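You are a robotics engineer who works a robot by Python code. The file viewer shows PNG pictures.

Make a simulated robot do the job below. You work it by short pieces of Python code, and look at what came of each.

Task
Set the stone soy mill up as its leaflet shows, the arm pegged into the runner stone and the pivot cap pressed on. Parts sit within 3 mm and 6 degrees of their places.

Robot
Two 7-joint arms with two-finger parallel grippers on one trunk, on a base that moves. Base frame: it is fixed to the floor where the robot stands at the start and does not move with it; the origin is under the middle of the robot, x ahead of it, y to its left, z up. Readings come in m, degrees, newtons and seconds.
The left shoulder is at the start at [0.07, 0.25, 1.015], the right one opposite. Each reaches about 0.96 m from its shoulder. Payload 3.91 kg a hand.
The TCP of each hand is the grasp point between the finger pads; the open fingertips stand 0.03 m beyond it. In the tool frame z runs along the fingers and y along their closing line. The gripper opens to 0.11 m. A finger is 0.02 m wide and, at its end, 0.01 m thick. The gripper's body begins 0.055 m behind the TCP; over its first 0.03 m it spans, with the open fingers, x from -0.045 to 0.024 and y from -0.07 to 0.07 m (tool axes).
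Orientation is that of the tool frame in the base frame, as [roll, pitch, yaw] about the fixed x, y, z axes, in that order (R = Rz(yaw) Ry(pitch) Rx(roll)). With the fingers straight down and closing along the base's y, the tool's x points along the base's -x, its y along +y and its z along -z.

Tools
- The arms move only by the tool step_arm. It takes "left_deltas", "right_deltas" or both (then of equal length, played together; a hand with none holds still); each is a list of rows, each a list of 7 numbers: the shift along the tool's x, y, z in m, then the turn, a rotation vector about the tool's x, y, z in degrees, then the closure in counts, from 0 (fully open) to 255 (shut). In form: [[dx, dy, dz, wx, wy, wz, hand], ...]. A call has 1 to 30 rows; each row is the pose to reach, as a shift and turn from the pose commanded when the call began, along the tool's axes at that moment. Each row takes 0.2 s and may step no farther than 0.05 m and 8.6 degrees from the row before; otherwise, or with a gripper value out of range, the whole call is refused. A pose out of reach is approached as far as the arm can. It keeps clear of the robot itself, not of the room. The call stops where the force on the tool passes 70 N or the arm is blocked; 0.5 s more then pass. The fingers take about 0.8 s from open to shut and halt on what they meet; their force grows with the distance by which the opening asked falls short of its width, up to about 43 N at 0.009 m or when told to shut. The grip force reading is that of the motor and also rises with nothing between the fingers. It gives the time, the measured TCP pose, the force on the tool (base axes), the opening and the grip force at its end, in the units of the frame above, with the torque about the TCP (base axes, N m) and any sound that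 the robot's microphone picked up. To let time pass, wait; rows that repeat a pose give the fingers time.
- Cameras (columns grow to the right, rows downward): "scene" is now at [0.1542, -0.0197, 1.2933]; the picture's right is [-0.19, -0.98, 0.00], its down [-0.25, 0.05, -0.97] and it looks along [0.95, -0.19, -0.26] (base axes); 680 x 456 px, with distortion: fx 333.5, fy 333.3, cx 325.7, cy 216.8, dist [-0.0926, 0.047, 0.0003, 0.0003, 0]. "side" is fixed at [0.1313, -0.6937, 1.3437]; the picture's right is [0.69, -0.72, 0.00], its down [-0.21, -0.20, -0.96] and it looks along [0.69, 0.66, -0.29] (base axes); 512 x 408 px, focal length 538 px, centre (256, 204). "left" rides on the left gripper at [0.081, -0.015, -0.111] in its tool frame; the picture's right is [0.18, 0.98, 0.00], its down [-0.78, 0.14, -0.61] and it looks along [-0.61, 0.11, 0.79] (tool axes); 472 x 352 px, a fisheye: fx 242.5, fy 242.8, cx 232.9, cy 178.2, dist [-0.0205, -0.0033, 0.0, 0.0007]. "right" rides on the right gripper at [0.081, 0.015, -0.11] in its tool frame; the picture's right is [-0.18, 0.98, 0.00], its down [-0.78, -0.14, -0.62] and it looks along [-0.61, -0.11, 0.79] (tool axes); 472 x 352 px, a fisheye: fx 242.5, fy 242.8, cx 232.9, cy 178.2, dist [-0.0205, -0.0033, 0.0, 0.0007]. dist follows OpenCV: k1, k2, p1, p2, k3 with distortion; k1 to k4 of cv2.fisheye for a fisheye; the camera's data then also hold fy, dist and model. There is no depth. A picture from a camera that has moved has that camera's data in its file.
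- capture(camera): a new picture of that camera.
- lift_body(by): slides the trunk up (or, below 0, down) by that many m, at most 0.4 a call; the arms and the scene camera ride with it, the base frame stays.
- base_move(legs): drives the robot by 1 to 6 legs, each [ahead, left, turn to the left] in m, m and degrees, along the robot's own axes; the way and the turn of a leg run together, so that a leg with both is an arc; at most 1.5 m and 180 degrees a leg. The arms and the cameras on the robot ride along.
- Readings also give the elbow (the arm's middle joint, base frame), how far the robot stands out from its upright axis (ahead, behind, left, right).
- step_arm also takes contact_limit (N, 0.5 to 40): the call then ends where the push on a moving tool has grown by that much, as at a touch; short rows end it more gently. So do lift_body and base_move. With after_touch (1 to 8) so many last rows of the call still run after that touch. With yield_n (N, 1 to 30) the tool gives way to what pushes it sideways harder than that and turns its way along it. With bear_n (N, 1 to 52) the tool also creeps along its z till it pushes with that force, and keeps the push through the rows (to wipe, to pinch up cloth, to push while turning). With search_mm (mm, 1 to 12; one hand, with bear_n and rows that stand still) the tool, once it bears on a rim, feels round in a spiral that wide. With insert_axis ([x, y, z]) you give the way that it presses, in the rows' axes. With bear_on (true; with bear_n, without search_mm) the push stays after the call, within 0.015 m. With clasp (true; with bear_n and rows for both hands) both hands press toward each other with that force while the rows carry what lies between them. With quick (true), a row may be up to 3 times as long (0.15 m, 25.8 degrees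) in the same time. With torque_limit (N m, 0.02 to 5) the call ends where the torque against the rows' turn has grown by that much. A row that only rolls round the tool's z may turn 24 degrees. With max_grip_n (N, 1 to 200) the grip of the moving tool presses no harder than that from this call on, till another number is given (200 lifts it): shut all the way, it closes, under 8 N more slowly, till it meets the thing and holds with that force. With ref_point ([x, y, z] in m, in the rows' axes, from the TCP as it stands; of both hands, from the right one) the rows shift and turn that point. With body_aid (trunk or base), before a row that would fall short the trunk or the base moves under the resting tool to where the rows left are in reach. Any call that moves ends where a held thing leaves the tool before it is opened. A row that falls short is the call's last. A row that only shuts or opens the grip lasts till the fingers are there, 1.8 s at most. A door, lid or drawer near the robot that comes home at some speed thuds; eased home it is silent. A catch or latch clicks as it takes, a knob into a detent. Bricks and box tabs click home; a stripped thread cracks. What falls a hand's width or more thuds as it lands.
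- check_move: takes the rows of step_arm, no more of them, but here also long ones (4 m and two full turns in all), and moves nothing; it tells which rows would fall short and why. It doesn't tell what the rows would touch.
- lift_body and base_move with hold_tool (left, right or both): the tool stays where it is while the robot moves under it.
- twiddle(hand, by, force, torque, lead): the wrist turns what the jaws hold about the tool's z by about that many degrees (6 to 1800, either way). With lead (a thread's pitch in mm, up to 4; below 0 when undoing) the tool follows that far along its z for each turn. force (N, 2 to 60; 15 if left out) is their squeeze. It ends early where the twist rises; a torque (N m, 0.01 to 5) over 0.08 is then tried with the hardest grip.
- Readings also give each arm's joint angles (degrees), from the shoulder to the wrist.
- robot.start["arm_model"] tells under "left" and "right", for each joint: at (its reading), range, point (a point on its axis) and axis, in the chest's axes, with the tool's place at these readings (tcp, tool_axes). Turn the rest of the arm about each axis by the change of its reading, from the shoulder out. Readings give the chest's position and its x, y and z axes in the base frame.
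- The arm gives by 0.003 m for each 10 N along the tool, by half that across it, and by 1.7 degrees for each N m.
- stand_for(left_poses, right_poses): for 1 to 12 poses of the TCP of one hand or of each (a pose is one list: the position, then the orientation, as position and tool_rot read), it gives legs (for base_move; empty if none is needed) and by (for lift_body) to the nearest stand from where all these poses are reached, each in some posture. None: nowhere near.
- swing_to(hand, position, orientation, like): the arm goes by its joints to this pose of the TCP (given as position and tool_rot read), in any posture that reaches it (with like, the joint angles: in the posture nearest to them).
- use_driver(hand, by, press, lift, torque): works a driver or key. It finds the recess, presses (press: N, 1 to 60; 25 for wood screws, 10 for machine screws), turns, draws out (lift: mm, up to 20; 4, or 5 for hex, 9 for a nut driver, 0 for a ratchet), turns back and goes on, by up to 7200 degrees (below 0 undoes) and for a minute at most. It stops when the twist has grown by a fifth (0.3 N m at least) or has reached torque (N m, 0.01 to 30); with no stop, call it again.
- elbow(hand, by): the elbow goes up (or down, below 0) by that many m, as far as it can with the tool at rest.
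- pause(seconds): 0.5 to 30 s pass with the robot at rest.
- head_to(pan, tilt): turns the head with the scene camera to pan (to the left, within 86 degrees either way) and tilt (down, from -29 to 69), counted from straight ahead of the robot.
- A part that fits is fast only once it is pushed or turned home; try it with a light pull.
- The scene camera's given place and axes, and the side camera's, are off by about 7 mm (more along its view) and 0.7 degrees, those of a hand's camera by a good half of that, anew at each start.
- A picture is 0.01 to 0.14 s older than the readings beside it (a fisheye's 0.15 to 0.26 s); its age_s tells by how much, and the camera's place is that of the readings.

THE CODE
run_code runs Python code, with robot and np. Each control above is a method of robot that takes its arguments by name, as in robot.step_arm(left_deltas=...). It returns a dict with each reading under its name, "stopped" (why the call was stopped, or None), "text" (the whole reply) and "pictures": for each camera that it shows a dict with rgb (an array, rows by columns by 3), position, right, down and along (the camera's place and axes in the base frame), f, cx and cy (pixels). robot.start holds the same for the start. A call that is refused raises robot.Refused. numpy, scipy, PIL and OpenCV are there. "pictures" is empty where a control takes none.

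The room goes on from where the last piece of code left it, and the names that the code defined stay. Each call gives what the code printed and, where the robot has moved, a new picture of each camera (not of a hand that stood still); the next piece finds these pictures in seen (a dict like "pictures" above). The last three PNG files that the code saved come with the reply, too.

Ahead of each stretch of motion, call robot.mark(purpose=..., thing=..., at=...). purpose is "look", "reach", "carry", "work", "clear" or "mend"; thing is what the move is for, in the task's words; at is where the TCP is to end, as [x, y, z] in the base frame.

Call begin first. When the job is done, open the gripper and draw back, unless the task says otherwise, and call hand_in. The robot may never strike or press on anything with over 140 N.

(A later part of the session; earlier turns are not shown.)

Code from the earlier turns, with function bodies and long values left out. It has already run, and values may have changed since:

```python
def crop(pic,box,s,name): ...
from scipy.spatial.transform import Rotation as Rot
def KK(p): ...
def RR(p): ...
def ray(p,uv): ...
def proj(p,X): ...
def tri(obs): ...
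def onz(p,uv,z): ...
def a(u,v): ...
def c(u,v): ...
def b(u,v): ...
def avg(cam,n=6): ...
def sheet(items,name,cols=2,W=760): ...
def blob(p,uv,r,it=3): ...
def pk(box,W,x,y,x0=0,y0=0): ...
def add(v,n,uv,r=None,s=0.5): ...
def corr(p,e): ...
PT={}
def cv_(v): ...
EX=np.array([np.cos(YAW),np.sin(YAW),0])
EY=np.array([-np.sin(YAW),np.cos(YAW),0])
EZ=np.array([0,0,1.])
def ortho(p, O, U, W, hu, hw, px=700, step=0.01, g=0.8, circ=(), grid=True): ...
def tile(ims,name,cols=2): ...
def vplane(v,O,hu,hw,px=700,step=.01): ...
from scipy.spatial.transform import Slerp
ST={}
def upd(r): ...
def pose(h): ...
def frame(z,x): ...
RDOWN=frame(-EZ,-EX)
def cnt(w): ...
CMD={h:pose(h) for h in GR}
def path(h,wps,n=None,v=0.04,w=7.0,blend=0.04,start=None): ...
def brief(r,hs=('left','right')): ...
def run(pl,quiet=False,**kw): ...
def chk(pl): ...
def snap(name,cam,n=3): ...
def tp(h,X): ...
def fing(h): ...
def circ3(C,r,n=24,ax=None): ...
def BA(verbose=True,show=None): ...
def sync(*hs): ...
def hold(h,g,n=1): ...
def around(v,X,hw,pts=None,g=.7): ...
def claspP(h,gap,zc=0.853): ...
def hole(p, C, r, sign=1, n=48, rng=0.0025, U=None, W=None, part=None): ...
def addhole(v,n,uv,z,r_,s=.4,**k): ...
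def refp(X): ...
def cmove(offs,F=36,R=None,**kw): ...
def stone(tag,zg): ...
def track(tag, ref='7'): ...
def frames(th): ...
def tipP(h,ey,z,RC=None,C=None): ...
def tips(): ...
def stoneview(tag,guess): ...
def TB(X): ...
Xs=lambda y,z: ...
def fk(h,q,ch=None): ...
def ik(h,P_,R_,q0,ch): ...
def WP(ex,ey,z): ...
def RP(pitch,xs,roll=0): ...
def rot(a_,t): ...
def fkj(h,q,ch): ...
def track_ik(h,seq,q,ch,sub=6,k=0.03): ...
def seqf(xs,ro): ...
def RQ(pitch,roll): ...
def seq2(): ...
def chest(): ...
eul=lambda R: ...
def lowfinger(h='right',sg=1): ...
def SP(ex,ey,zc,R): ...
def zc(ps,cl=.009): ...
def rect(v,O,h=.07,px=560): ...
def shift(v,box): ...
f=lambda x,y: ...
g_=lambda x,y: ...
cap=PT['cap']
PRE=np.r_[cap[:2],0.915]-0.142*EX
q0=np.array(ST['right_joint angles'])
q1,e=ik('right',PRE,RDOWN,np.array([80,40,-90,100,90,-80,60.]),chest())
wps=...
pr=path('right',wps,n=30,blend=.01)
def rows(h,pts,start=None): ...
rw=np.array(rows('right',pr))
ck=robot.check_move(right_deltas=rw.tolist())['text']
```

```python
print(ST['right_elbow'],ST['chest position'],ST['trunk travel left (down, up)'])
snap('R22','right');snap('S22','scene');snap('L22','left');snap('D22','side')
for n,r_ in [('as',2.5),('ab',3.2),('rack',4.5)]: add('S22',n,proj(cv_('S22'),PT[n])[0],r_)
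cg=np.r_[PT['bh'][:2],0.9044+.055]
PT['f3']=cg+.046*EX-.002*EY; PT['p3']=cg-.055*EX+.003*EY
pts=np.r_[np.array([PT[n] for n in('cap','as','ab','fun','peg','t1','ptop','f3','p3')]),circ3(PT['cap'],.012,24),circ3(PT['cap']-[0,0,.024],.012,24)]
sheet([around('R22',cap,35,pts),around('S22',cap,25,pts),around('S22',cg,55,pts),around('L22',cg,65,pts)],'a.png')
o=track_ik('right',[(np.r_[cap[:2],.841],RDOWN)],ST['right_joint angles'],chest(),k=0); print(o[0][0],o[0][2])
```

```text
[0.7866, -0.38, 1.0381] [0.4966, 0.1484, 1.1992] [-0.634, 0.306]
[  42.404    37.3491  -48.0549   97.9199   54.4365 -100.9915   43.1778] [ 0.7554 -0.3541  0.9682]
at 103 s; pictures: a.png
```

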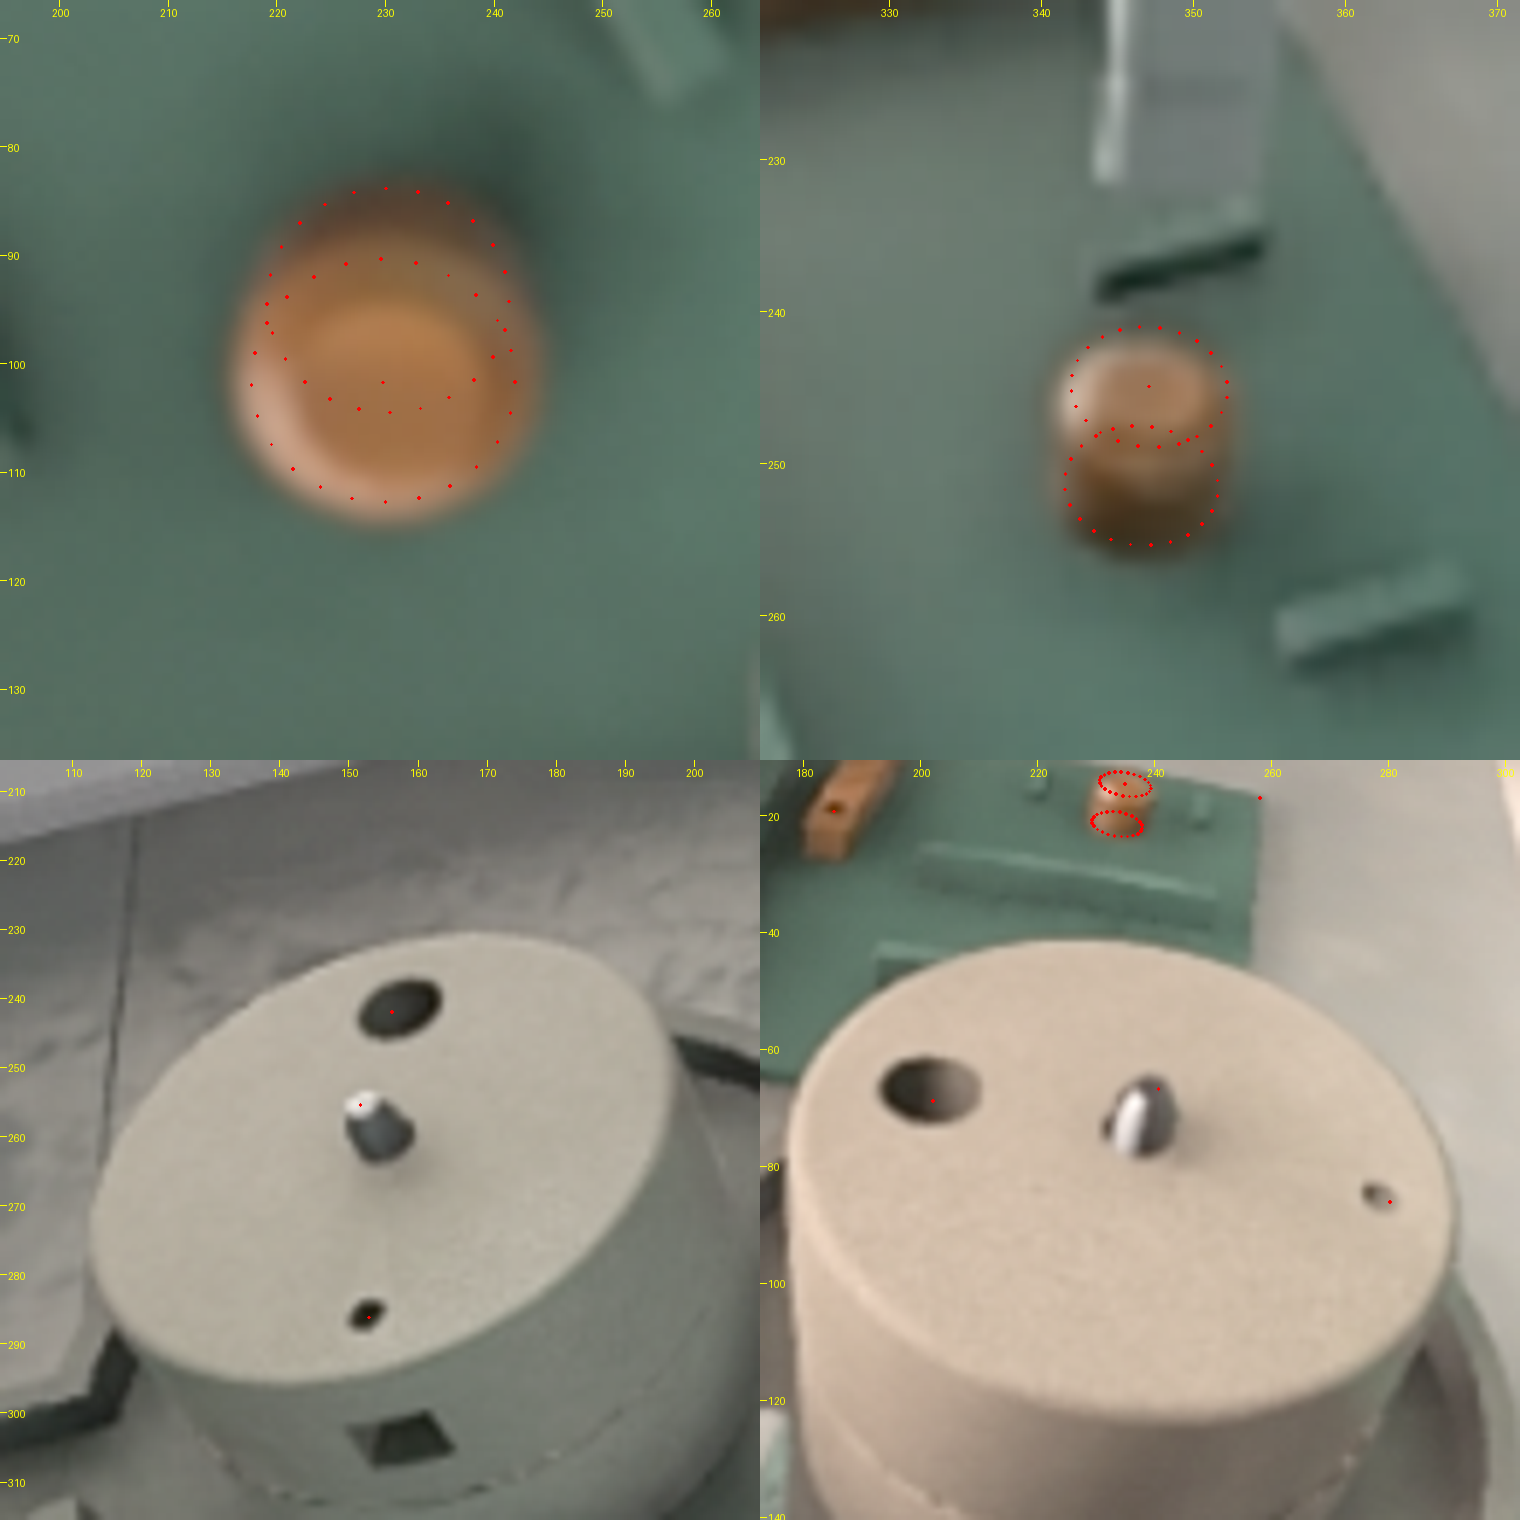

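```python
add('R22','cap',(230.1,101.9),None,.5); add('S22','cap',(347.0,245.0),None,.4)
for n,r_ in [('as',3.5)]: add('R22',n,proj(cv_('R22'),PT[n])[0],r_)
for v in('S22','L22'):
    for n,r_ in(('f3',.0115),('p3',.0042)):
        C,r2,e,k=hole(cv_(v),PT[n],r_,rng=.003); C,r2,e,k=hole(cv_(v),C,r_,rng=.002); add(v,n,tuple(proj(cv_(v),C)[0]),None,.4); print(v,n,TB(C),r2,e)
add('L22','ab',proj(cv_('L22'),PT['ab'])[0],2.5)
BA(show=['cap','f3','p3','ab','as']); cap=PT['cap']; print(TB(PT['f3']),TB(PT['p3']))
G=np.r_[cap[:2],0.8402]
pr=path('right',[(G+[0,0,.03],RDOWN,cnt(.046)),(G,None,cnt(.044))],n=14,blend=.008)
res=run({'right':pr}); print(G,res['right_elbow'])
err=pose('right')[0]-G
if abs(err[2])<.002 and np.abs(err[:2]).max()<.003:
    res=run({'right':hold('right',255)})
    snap('R23','right'); capG=pose('right')
    pts=np.r_[[cap],circ3(cap-[0,0,.004],.015,24)]
    sheet([around('R23',cap,50,pts)],'a.png')
```

```text
S22 f3 [0.0089 0.2615 0.9594] 0.011138902427207845 0.00019254734394747643
S22 p3 [-0.0914  0.2692  0.9594] 0.004216834313561905 0.0002562689943883308
L22 f3 [0.0098 0.2602 0.9594] 0.011234990381849979 0.0001826949958389599
L22 p3 [-0.0901  0.2681  0.9594] 0.004156548896971924 0.00011820521295291387
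ab [ 1.1811 -0.0975  0.8259] [0.4 0.4 0.8]
as [ 1.1707 -0.1857  0.8259] [0.4 0.4 0.9]
cap [ 1.053  -0.1395  0.8308] [0.6 0.5 1.1]
f3 [1.1106 0.2361 0.9597] [0.7 0.8 1. ]
p3 [1.0117 0.2521 0.9594] [0.7 0.8 1. ]
scene [-0.6  4.6 -7.2] [-0.09 -0.15 -0.23]
side [ 1.7  2.4 -7.6] [-0.03  0.09  0.13]
left [-2.8 -2.1  0.7] [-0.51 -0.15 -0.45]
right [ 2.3  1.1 -3.8] [-0.03 -0.61  0.39]
cost 72.14592068397111 496 {'S0': {'rp': [-0.2, -1.6]}, 'S1': {'t2': [-0.1, 0.9]}, 'RA': {'t1': [0.3, 1.1]}, 'LA': {'t2': [-0.9, 0.4]}, 'R2': {'k0': [0.7, 1.5], 'k1': [-0.9, 1.2]}, 'S2': {'k0': [0.9, -0.5]}, 'R6': {'cap': [-0.9, -0.6], 'fun': [1.0, 0.5]}}
[0.0094 0.2616 0.9597] [-0.0904  0.2693  0.9594]
t 106.5 stopped: None
  right [1.0521, -0.1383, 0.8396] [179.8, -0.2, 175.3] F [-0.6, -1.3, -0.7] T [0.0, 0.04, 0.02] gap 0.0439 0.1 
    q [48.4, 41.1, -56.9, 98.5, 60.6, -96.4, 46.9]
  > right joints allow a turn about the tool's z of: [140.0, -220.0]
[ 1.053  -0.1395  0.8402] [0.7631, -0.3768, 0.9969]
t 107.1 stopped: None
  right [1.0521, -0.1385, 0.8401] [179.8, -0.2, 175.3] F [-0.1, 0.4, 0.2] T [0.01, 0.03, 0.01] gap 0.0266 42.9 
    q [48.4, 41.1, -56.9, 98.5, 60.6, -96.5, 46.9]
  > right joints allow a turn about the tool's z of: [140.0, -220.0]
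at 107 s; pictures: scene, right, side, a.png
```

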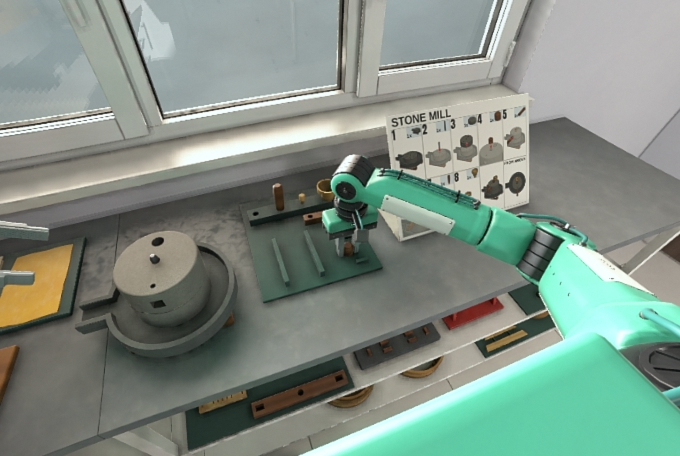

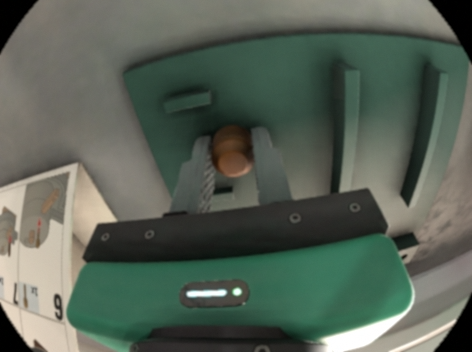

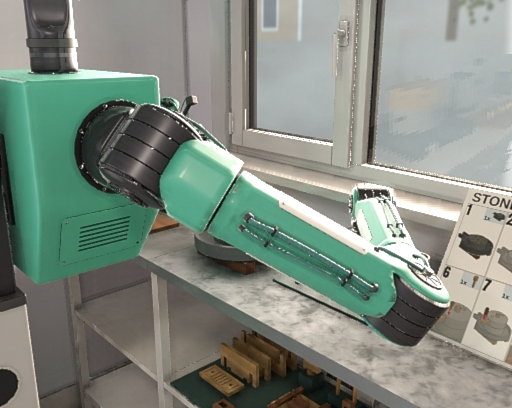

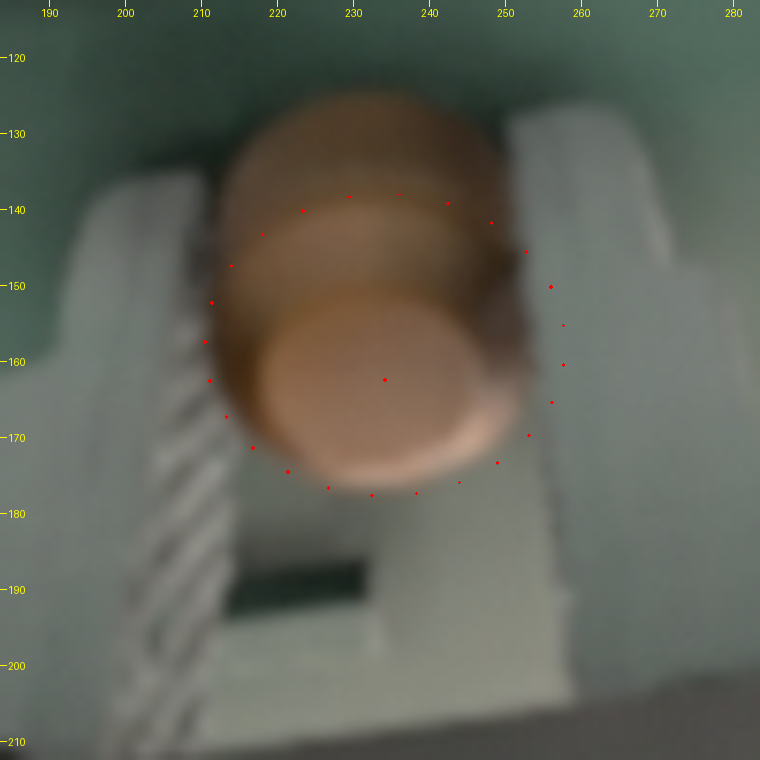

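```python
pt=PT['ptop']+0.001*EX
robot.mark(purpose="carry",thing="pivot cap",at=[float(pt[0]),float(pt[1]),0.994])
p0=CMD['right'][0]; H=np.r_[pt[:2],1.019]-.001*EX
pr=path('right',[(p0+[0,0,.06],RDOWN,255),(np.r_[p0[:2]*.6+H[:2]*.4,1.02],None,None),(H+[0,-.04,.02],None,None),(H,None,None)],blend=.025)
ck=robot.check_move(right_deltas=rows('right',pr))['text']; print(ck,len(pr))
res=run({'right':pr}); print(H,res['right_elbow'])
snap('R24','right');snap('S24','scene');snap('L24','left');snap('D24','side')
cb=tp('right',[-.001,0,.033])[0]
pts=np.r_[[pt,cb,PT['p3'],PT['f3']],circ3(cb,.0135,24),circ3(np.r_[pt[:2],.9595],.0075,16)]
sheet([around('R24',pt,50,pts),around('S24',pt+[0,0,.005],28,pts),around('L24',pt+[0,0,.005],36,pts),around('D24',pt+[0,0,.005],22,pts)],'a.png')
```

```text
every row is in reach 16
t 111.3 stopped: None
  right [1.0649, 0.2451, 1.0177] [-179.9, 0.1, 175.3] F [0.6, 0.2, -0.4] T [0.02, 0.01, 0.01] gap 0.0266 42.9 
    q [82.9, -2.1, -78.5, 77.9, 80.3, -99.8, 78.8]
  > right joints allow a turn about the tool's z of: [100.0, -250.0]
[1.0638 0.244  1.019 ] [0.9394, -0.1024, 1.1467]
at 111 s; pictures: scene, right, side, a.png
```

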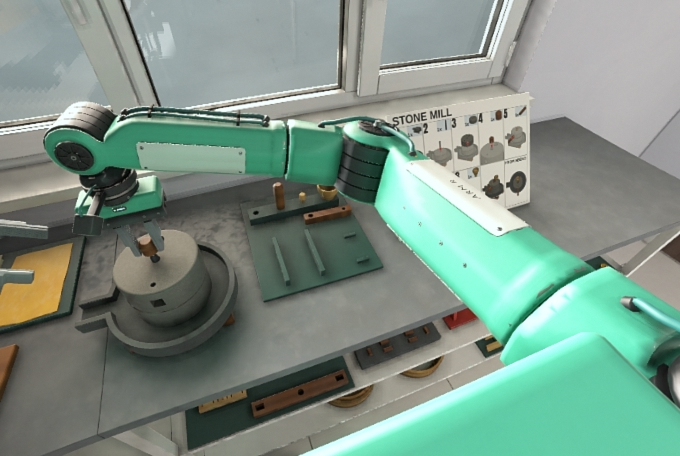

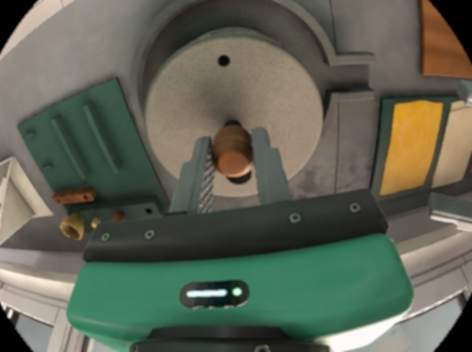

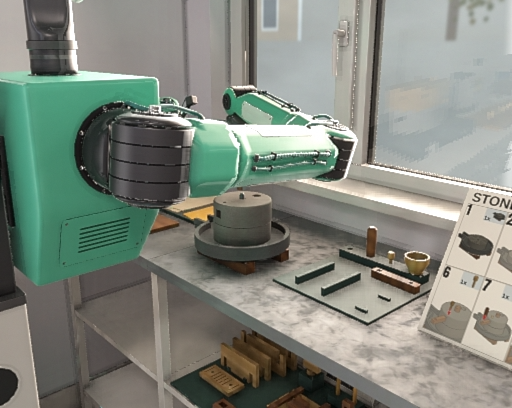

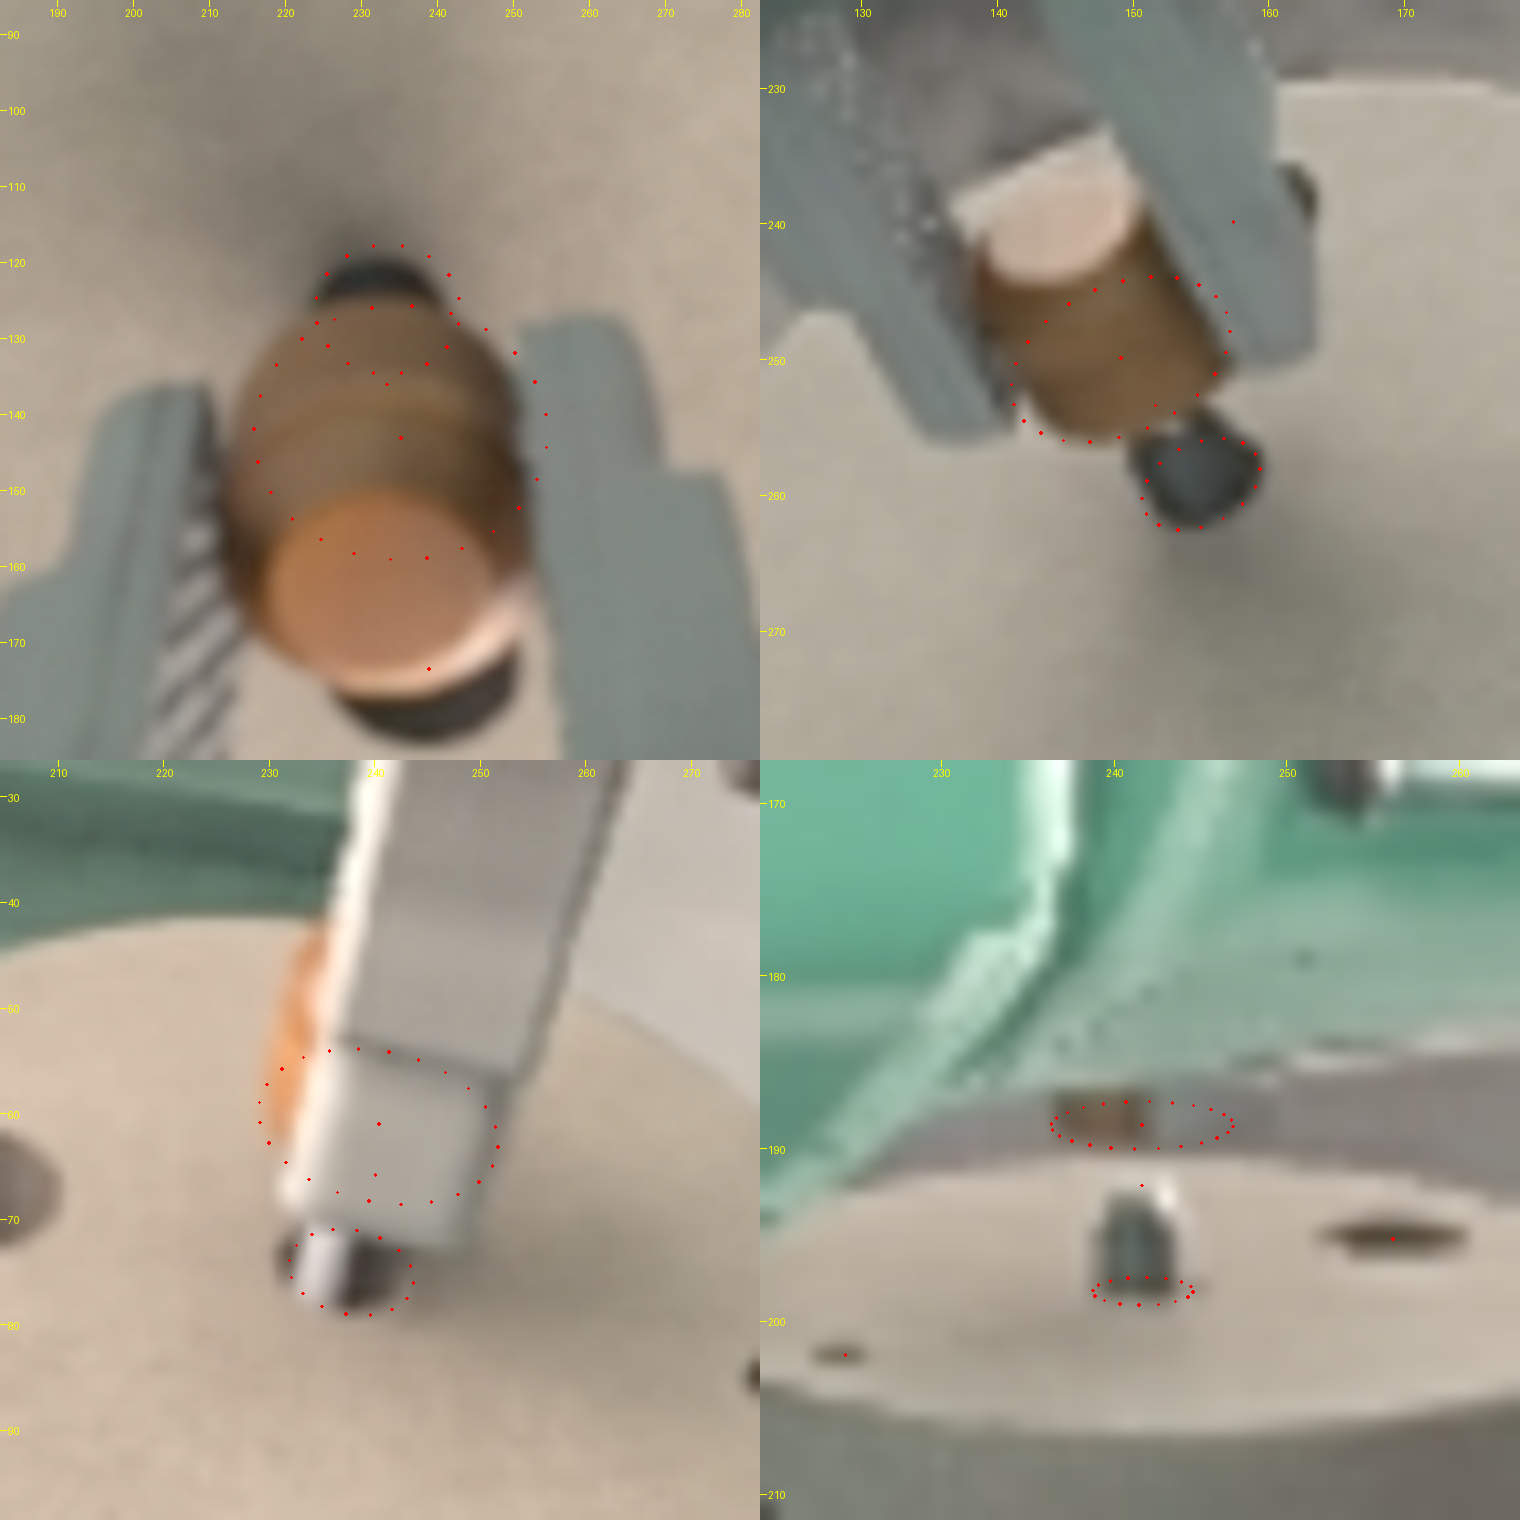

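```python
p0=CMD['right'][0]+[0,-.0004,0]
res=run({'right':[(p0-[0,0,z],RDOWN,255) for z in (.004,.008,.012,.016,.020,.024,.028)]},contact_limit=10)
print('cap bottom above runner',pose('right')[0][2]-.033-.9595)
```

```text
t 113.1 stopped: None
  right [1.0649, 0.244, 0.9911] [-180.0, 0.1, 175.3] F [1.2, 0.6, 2.2] T [-0.01, 0.01, 0.03] gap 0.0266 43.0 
    q [80.9, -1.8, -79.7, 78.1, 78.6, -98.1, 78.6]
  > right joints allow a turn about the tool's z of: [100.0, -250.0]
cap bottom above runner -0.0014000000000000679
at 113 s; pictures: scene, right, side
```

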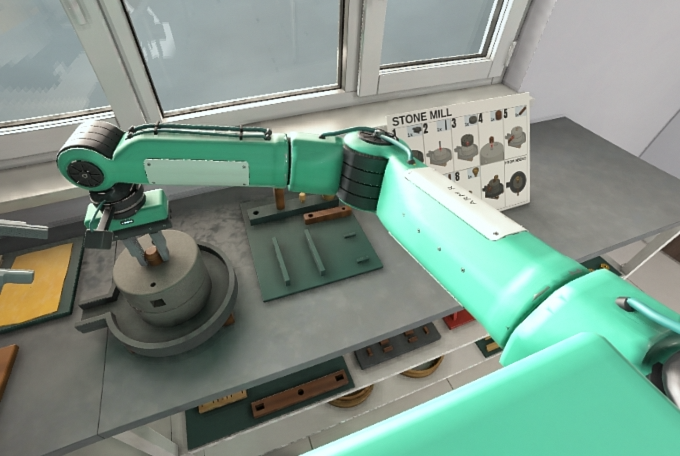

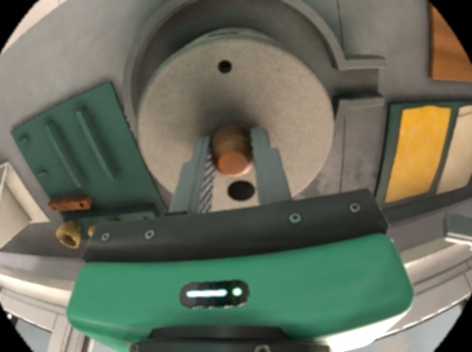

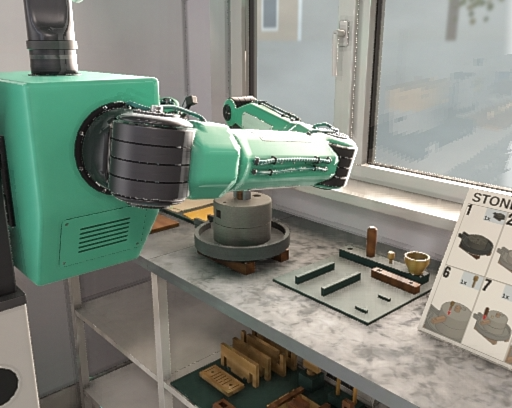

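```python
robot.mark(purpose="work",thing="pivot cap",at=pose('right')[0].tolist())
snap('R25a','right')
res=run({'right':hold('right',255,6)},bear_n=32)
snap('R25','right');snap('S25','scene');snap('L25','left');snap('D25','side')
c0=np.r_[pt[:2],.9595]
pts=np.r_[circ3(c0,.0135,24),[c0+[0,0,.024]]]
sheet([around('R25a',c0+[0,0,.01],45),around('R25',c0+[0,0,.01],45,pts),around('S25',c0+[0,0,.01],25,pts),around('D25',c0+[0,0,.01],18,pts)],'a.png')
```

```text
t 114.4 stopped: None
  right [1.0628, 0.2427, 0.9908] [179.8, 0.3, 175.3] F [3.6, -1.4, 32.6] T [-0.08, -0.02, 0.07] gap 0.0266 43.0 
    q [80.5, -1.8, -79.8, 77.9, 78.0, -97.8, 78.3]
  > right joints allow a turn about the tool's z of: [100.0, -250.0]
  > heard: snap
at 114 s; pictures: scene, side, a.png
```

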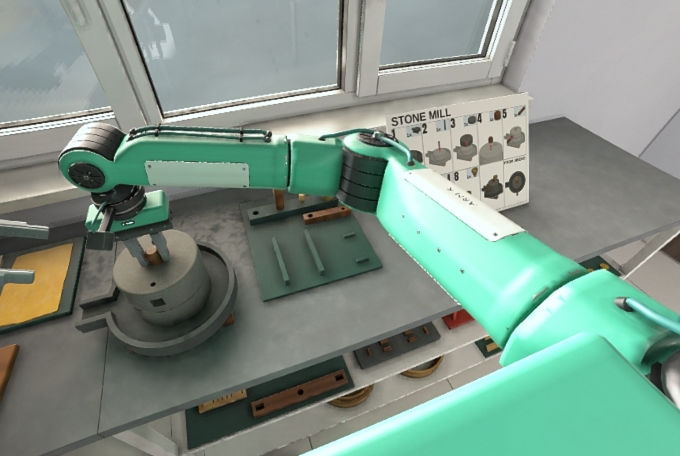

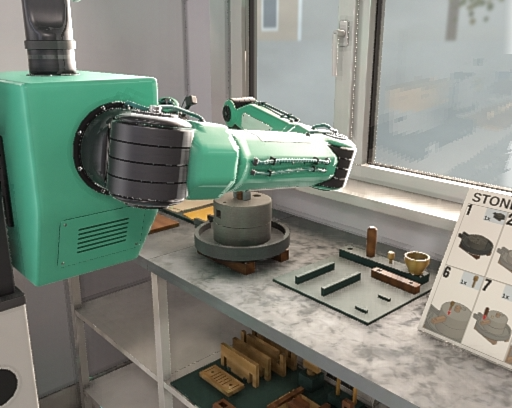

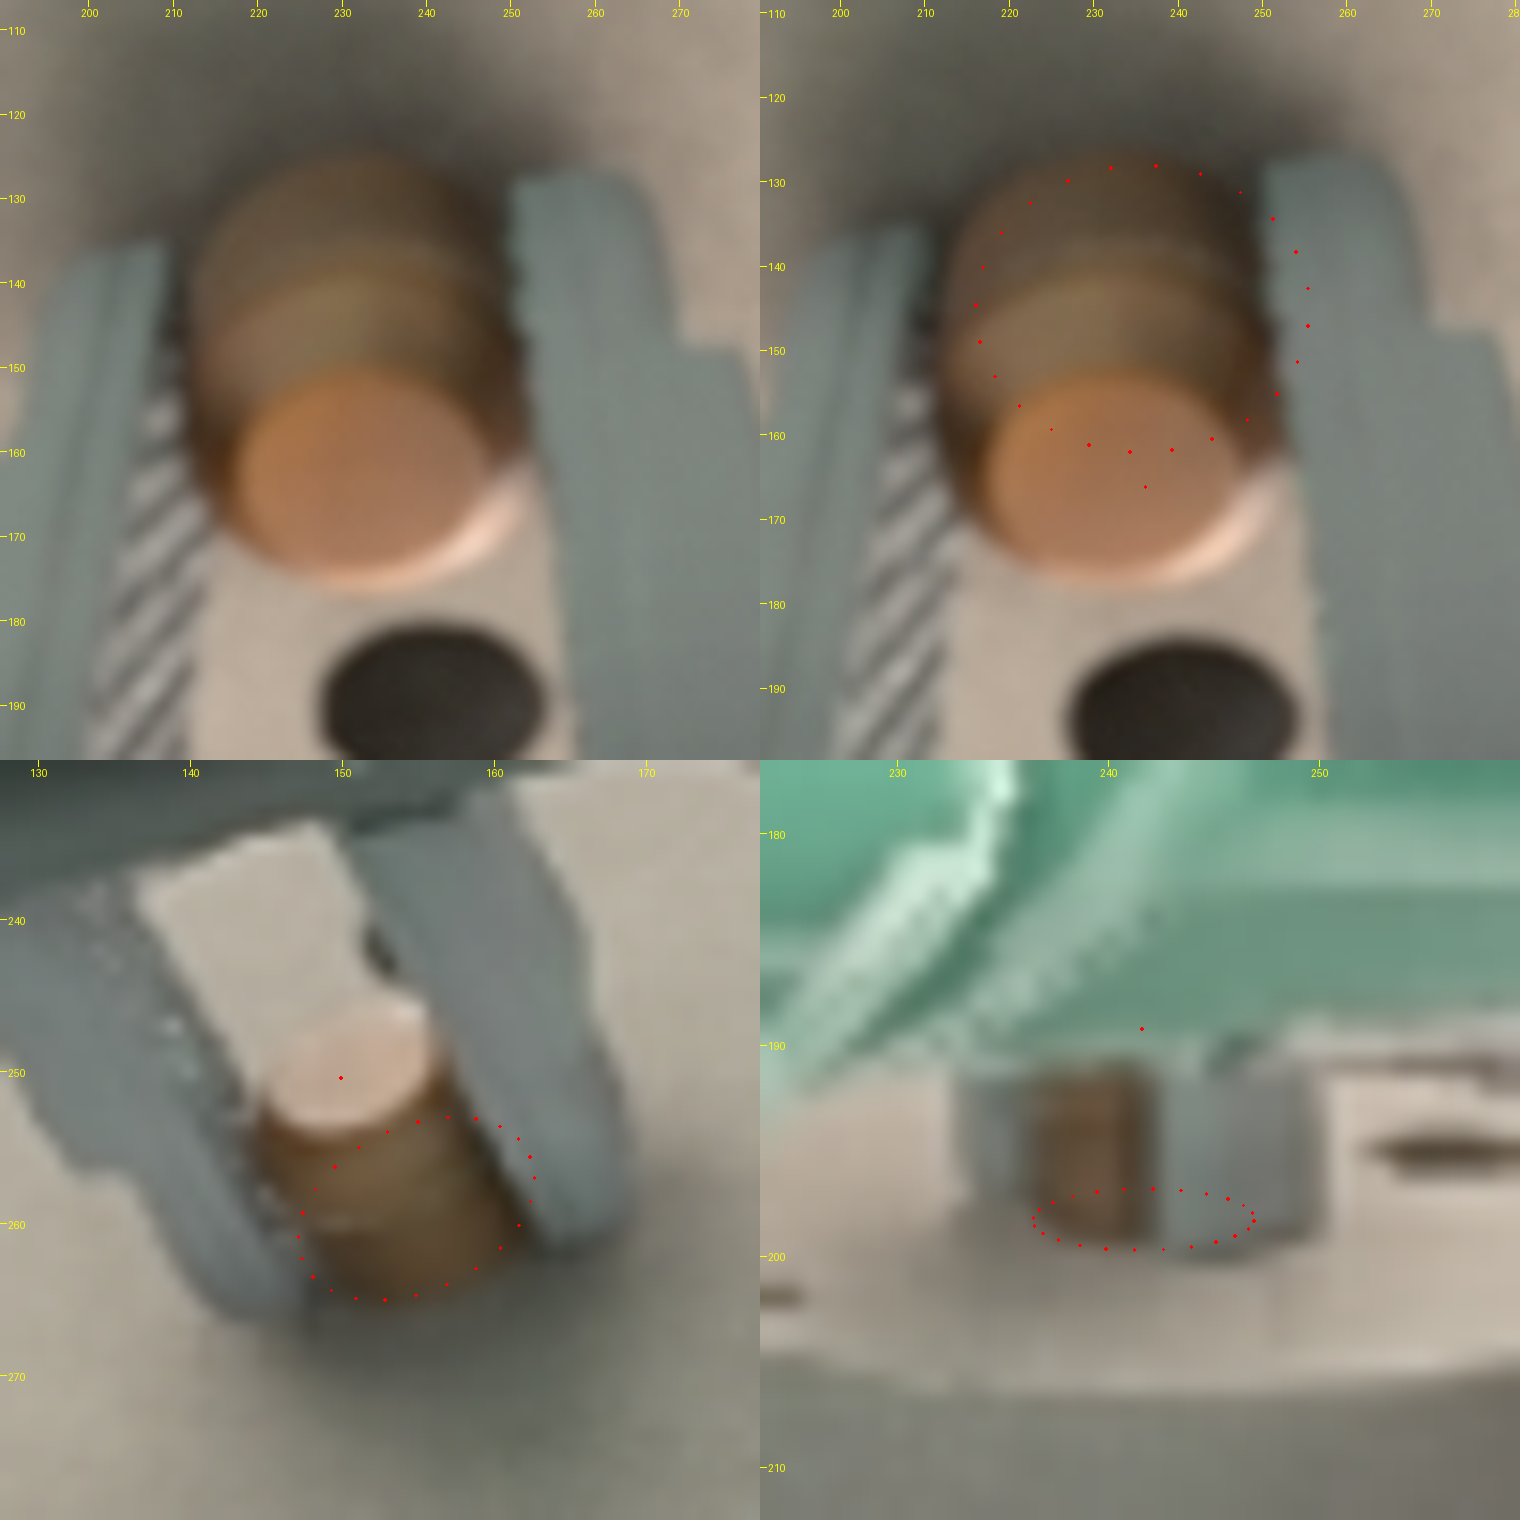

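```python
sync('right'); p0=CMD['right'][0]; CMD['right']=(p0-[0,0,.013],RDOWN)
robot.mark(purpose="clear",thing="pivot cap",at=(p0+[0,0,.05]).tolist())
res=run({'right':[(p0-[0,0,.004],RDOWN,255),(p0,RDOWN,cnt(.04)),(p0+[0,0,.001],RDOWN,cnt(.044)),(p0+[0,0,.004],RDOWN,cnt(.044)),(p0+[0,0,.022],RDOWN,cnt(.044)),(p0+[0,0,.045],RDOWN,cnt(.044))]})
sync('right')
snap('R26','right');snap('S26','scene');snap('L26','left');snap('D26','side')
ab,as_=PT['ab'],PT['as']; BD=(ab-as_); BD[2]=0; print(np.linalg.norm(BD)); BD/=np.linalg.norm(BD); BN=np.cross(BD,EZ)
RB=frame(-EZ,BD); GB=ab-0.022*BD; GB[2]=0.8398
tile([ortho(cv_(v),(ab+as_)/2,-BD,BN,.075,.02,1200,step=.005) for v in ['R2','R22','S13','R18']],'a.png',1)
robot.mark(purpose="reach",thing="arm",at=GB.tolist())
p0=CMD['right'][0]
Rh=Slerp([0,1],Rot.from_matrix([RDOWN,RB]))
pr=path('right',[(p0+[0.02,-.1,0.0],Rh(.3).as_matrix(),cnt(.04)),(GB+[0,.03,.15],RB,cnt(.034)),(GB+[0,0,.11],None,None),(GB+[0,0,.055],None,None)],blend=.025)
ck=robot.check_move(right_deltas=rows('right',pr+[(GB,RB,0)]))['text']; print(ck,len(pr))
if ck.startswith('every row'):
    res=run({'right':pr}); print(GB,res['right_elbow'])
    snap('R27','right')
    tile([ortho(cv_('R27'),(ab+as_)/2,-BD,BN,.075,.03,1200,step=.005)],'b.png',1)
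```

```text
t 116.1 stopped: None
  right [1.0614, 0.2412, 1.0335] [-179.8, 0.1, 175.4] F [0.5, -0.6, -0.4] T [-0.02, 0.01, -0.02] gap 0.0439 0.1 
    q [83.5, -1.9, -77.6, 78.4, 80.6, -100.9, 78.9]
  > right joints allow a turn about the tool's z of: [90.0, -250.0]
0.08879070188820375
every row is in reach 19
t 120.3 stopped: None
  right [1.1798, -0.1176, 0.894] [-179.7, -0.2, 83.3] F [1.3, -0.1, 0.3] T [0.01, -0.02, -0.01] gap 0.0344 0.0 
    q [72.9, 30.9, -77.6, 72.7, 75.3, -88.7, 132.9]
  > right joints allow a turn about the tool's z of: [40.0, -300.0]
[ 1.1785 -0.1194  0.8398] [0.8648, -0.3249, 1.1003]
at 120 s; pictures: scene, right, side, a.png, b.png
```

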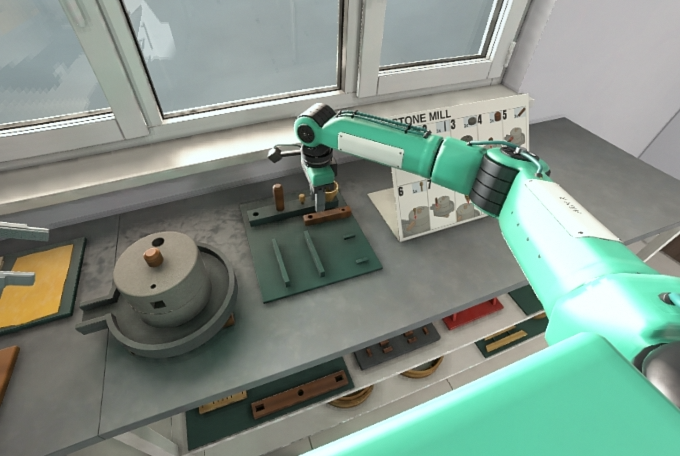

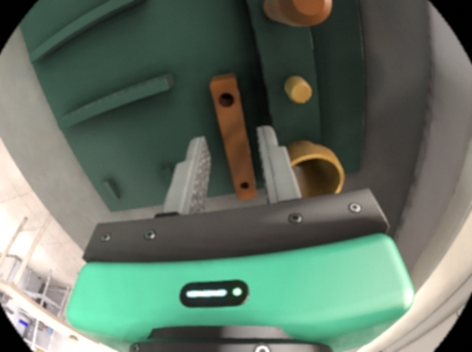

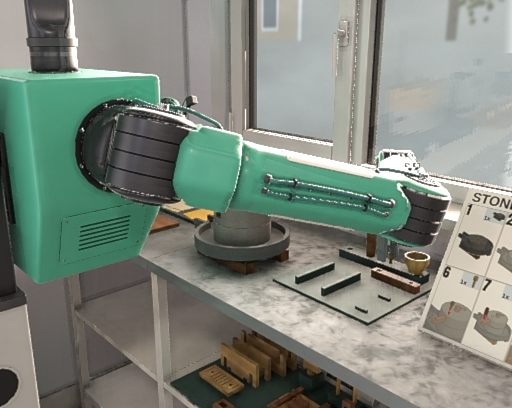

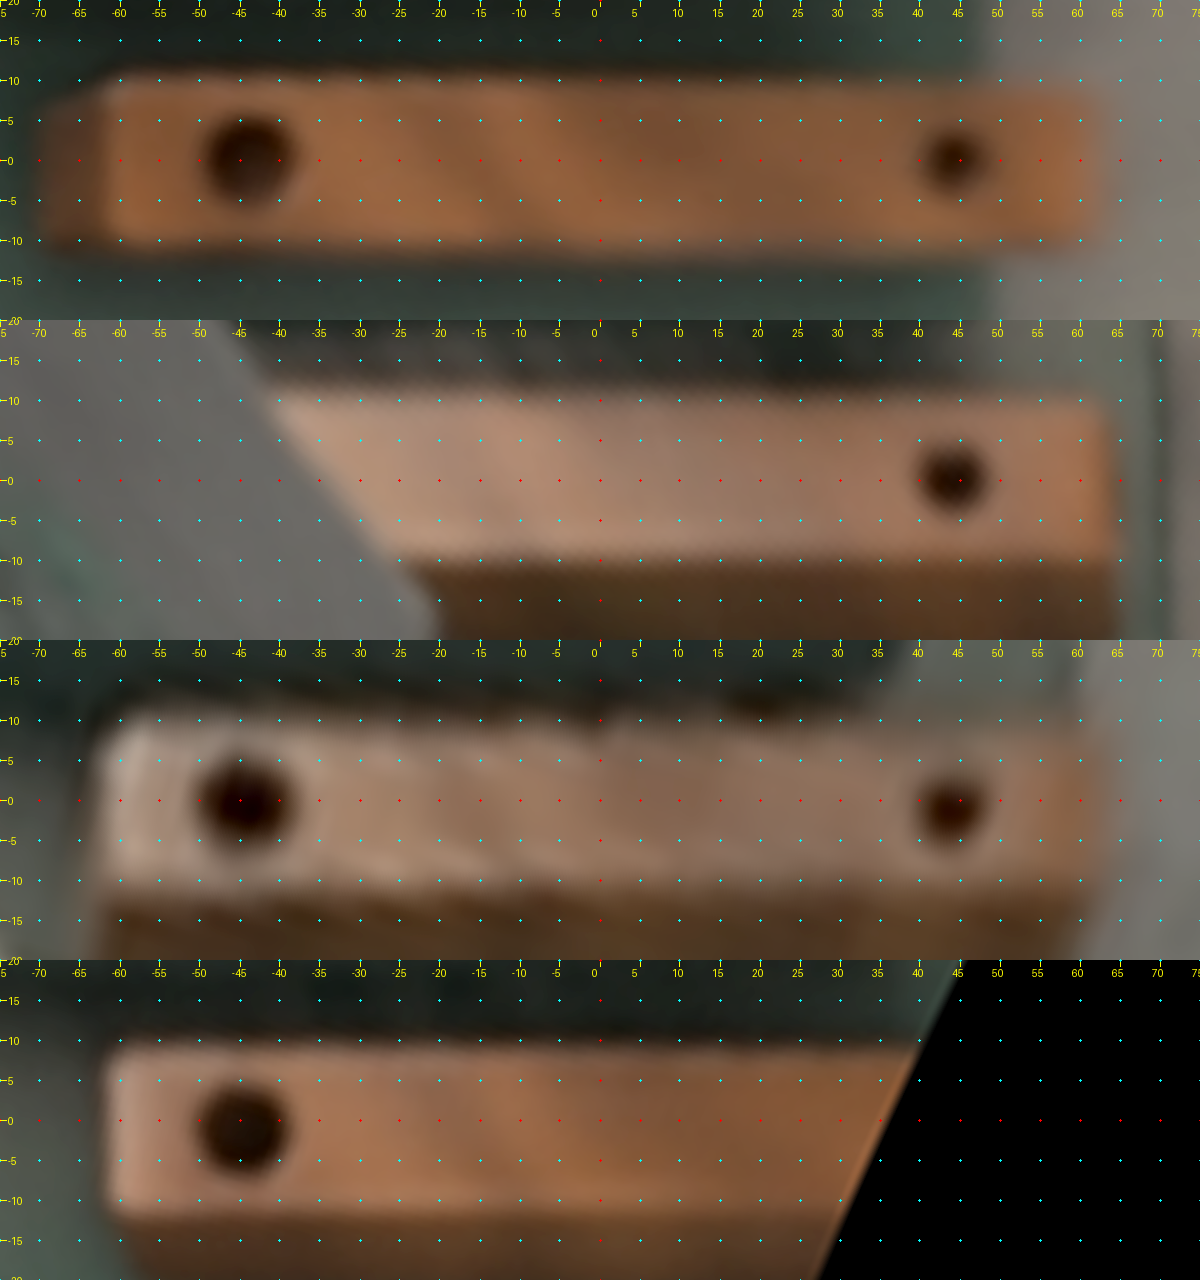

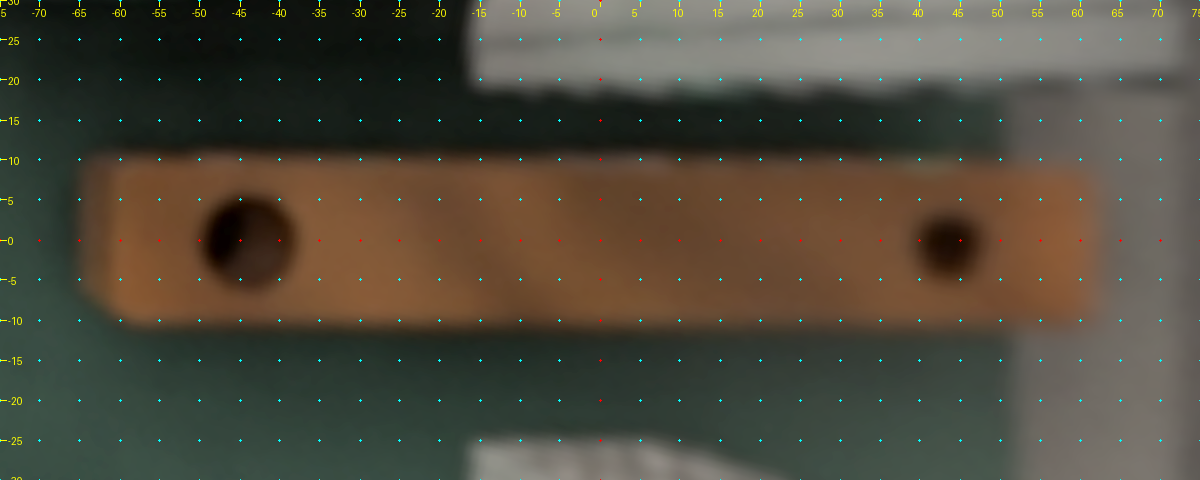

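```python
sync('right')
res=run({'right':path('right',[(GB+[0,0,.03],RB,cnt(.033)),(GB,None,None)],n=5,blend=.005)})
err=pose('right')[0]-GB; print(err)
if abs(err[2])<.002 and np.abs(err[:2]).max()<.003:
    res=run({'right':hold('right',255)})
    snap('R28','right'); barG=pose('right')
    p,R=barG
    tile([ortho(cv_('R28'),np.r_[p[:2],.8259],-R[:,0],np.cross(R[:,0],EZ),.1,.03,1400,step=.005)],'a.png',1)
    C,r2,e,k=hole(cv_('R28'),PT['ab'],.0057); print(R.T@(C-p),r2,e)
```

```text
t 121.8 stopped: None
  right [1.1804, -0.1192, 0.8394] [180.0, 0.0, 83.2] F [-0.1, -0.6, -0.2] T [0.0, 0.01, 0.0] gap 0.0337 0.0 
    q [69.5, 29.9, -79.6, 70.0, 73.2, -83.6, 131.9]
  > right joints allow a turn about the tool's z of: [40.0, -300.0]
[ 0.0019  0.0002 -0.0004]
t 122.3 stopped: None
  right [1.1803, -0.1189, 0.8395] [180.0, 0.0, 83.2] F [-0.4, -0.1, 1.1] T [0.01, -0.01, -0.01] gap 0.0188 43.3 
    q [69.5, 29.9, -79.6, 70.0, 73.2, -83.7, 131.9]
  > right joints allow a turn about the tool's z of: [40.0, -300.0]
[ 0.0187 -0.0002  0.0136] 0.0061815402363980245 9.789543114747196e-05
at 122 s; pictures: scene, right, side, a.png
```

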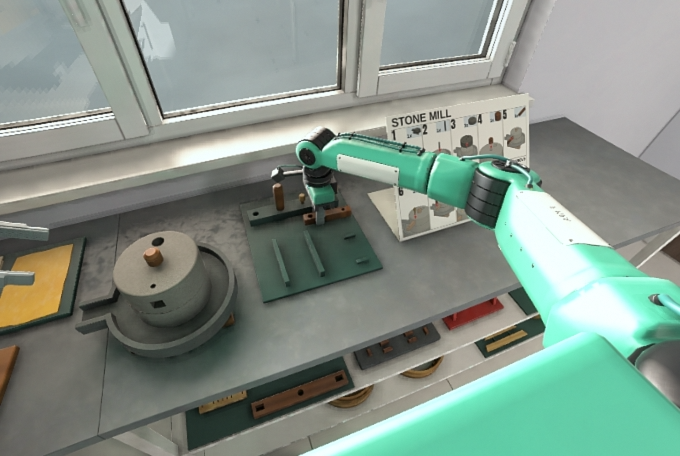

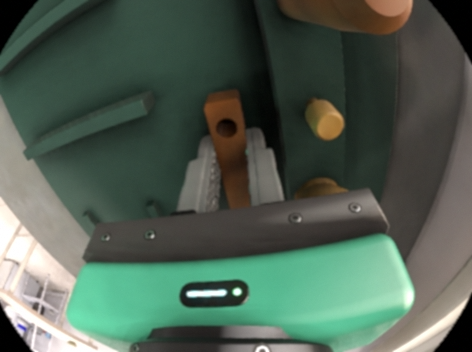

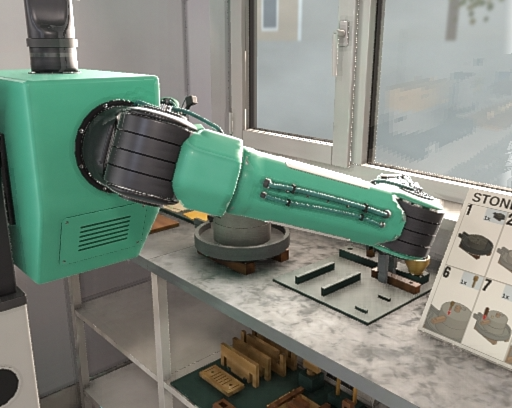

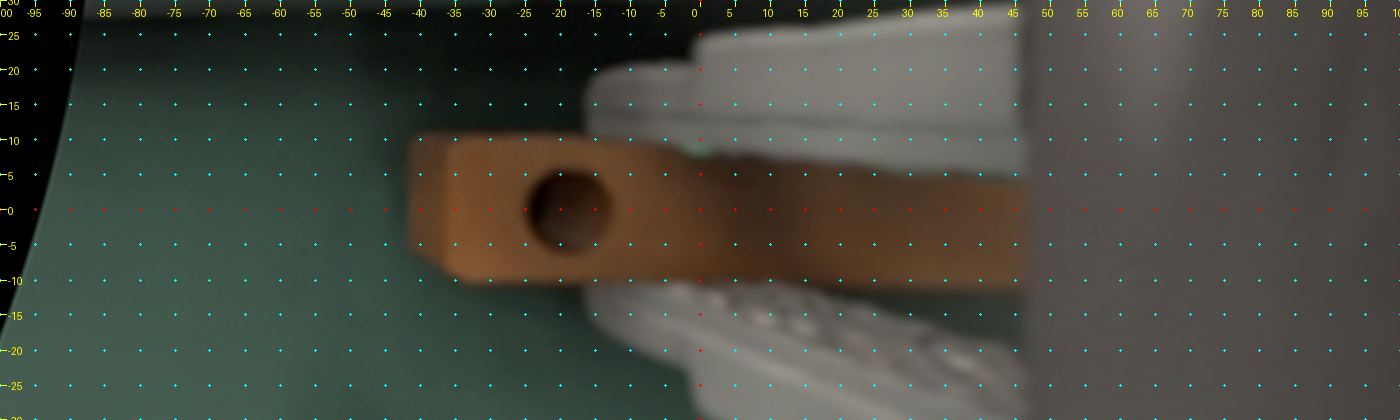

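```python
for v in('R24','R26','S26','L26','D26'):
    for n,r_ in(('f3',.0115),('p3',.0042)):
        if v=='R24' and n=='f3': continue
        if v=='D26':
            add(v,n,proj(cv_(v),PT[n])[0],5.5 if n=='f3' else 3); continue
        C,r2,e,k=hole(cv_(v),PT[n],r_,rng=.003); C,r2,e,k=hole(cv_(v),C,r_,rng=.002); print(v,n,TB(C),round(r2,4),round(e,5))
        if e<.0004: add(v,n,tuple(proj(cv_(v),C)[0]),None,.4)
for n,r_ in [('as',2.5),('ab',3.2),('rack',4.5)]: add('S26',n,proj(cv_('S26'),PT[n])[0],r_)
C,r2,e,k=hole(cv_('R27'),PT['ab'],.0057); add('R27','ab',tuple(proj(cv_('R27'),C)[0]),None,.4)
add('R27','as',proj(cv_('R27'),PT['as'])[0],5)
BA(show=['f3','p3','ab','as']); 
SD=PT['f3']-PT['p3']; SD[2]=0; print(np.linalg.norm(SD)); SD/=np.linalg.norm(SD); SN=np.cross(EZ,SD); print('yaw rel. base',np.degrees(np.arctan2(SD@EY,SD@EX)))
RCN=PT['p3']+0.0546*SD; print('centre',TB(RCN))
SK=RCN-0.0742*SD; SK[2]=0.9595-.0275
tile([ortho(cv_(v),SK,-SN,EZ,.03,.035,500,step=.005,g=.6) for v in ['R21','S22','S26','D26','R26','S21']],'a.png',3)
```

```text
R24 p3 [-0.09    0.2687  0.9594] 0.0041 5e-05
R26 f3 [0.0085 0.2603 0.9597] 0.0111 0.00011
R26 p3 [-0.0918  0.2681  0.9594] 0.004 8e-05
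S26 f3 [0.0087 0.263  0.9597] 0.01 0.00077
S26 p3 [-0.091   0.2691  0.9594] 0.0043 0.0002
L26 f3 [0.0101 0.2619 0.9597] 0.0112 0.0002
L26 p3 [-0.0897  0.2694  0.9594] 0.0042 0.00021
ab [ 1.1811 -0.0977  0.826 ] [0.3 0.3 0.8]
as [ 1.1706 -0.1855  0.8259] [0.4 0.4 0.8]
f3 [1.1108 0.2357 0.9598] [0.5 0.5 0.8]
p3 [1.0114 0.2515 0.9586] [0.4 0.4 0.8]
scene [-0.1  4.8 -6.8] [-0.07 -0.19 -0.25]
side [ 2.2  0.9 -5.9] [-0.11  0.08  0.14]
left [-2.8 -2.1  0.5] [-0.52 -0.15 -0.41]
right [ 2.4  1.  -4. ] [-0.05 -0.61  0.4 ]
cost 108.22070106225414 558 {'S0': {'rp': [-0.2, -1.6]}, 'S1': {'t2': [-0.1, 0.9]}, 'RA': {'t1': [0.3, 1.1]}, 'LA': {'t2': [-1.0, 0.4]}, 'R2': {'k0': [0.7, 1.6], 'k1': [-1.1, 1.2]}, 'S2': {'k0': [0.9, -0.5]}, 'R6': {'cap': [-1.2, -0.7], 'fun': [0.9, 0.4]}, 'D26': {'f3': [-0.4, 3.1]}}
0.10061363395718924
yaw rel. base -4.343092308636898
centre [-0.0363  0.2647  0.9586]
at 122 s; pictures: a.png
```

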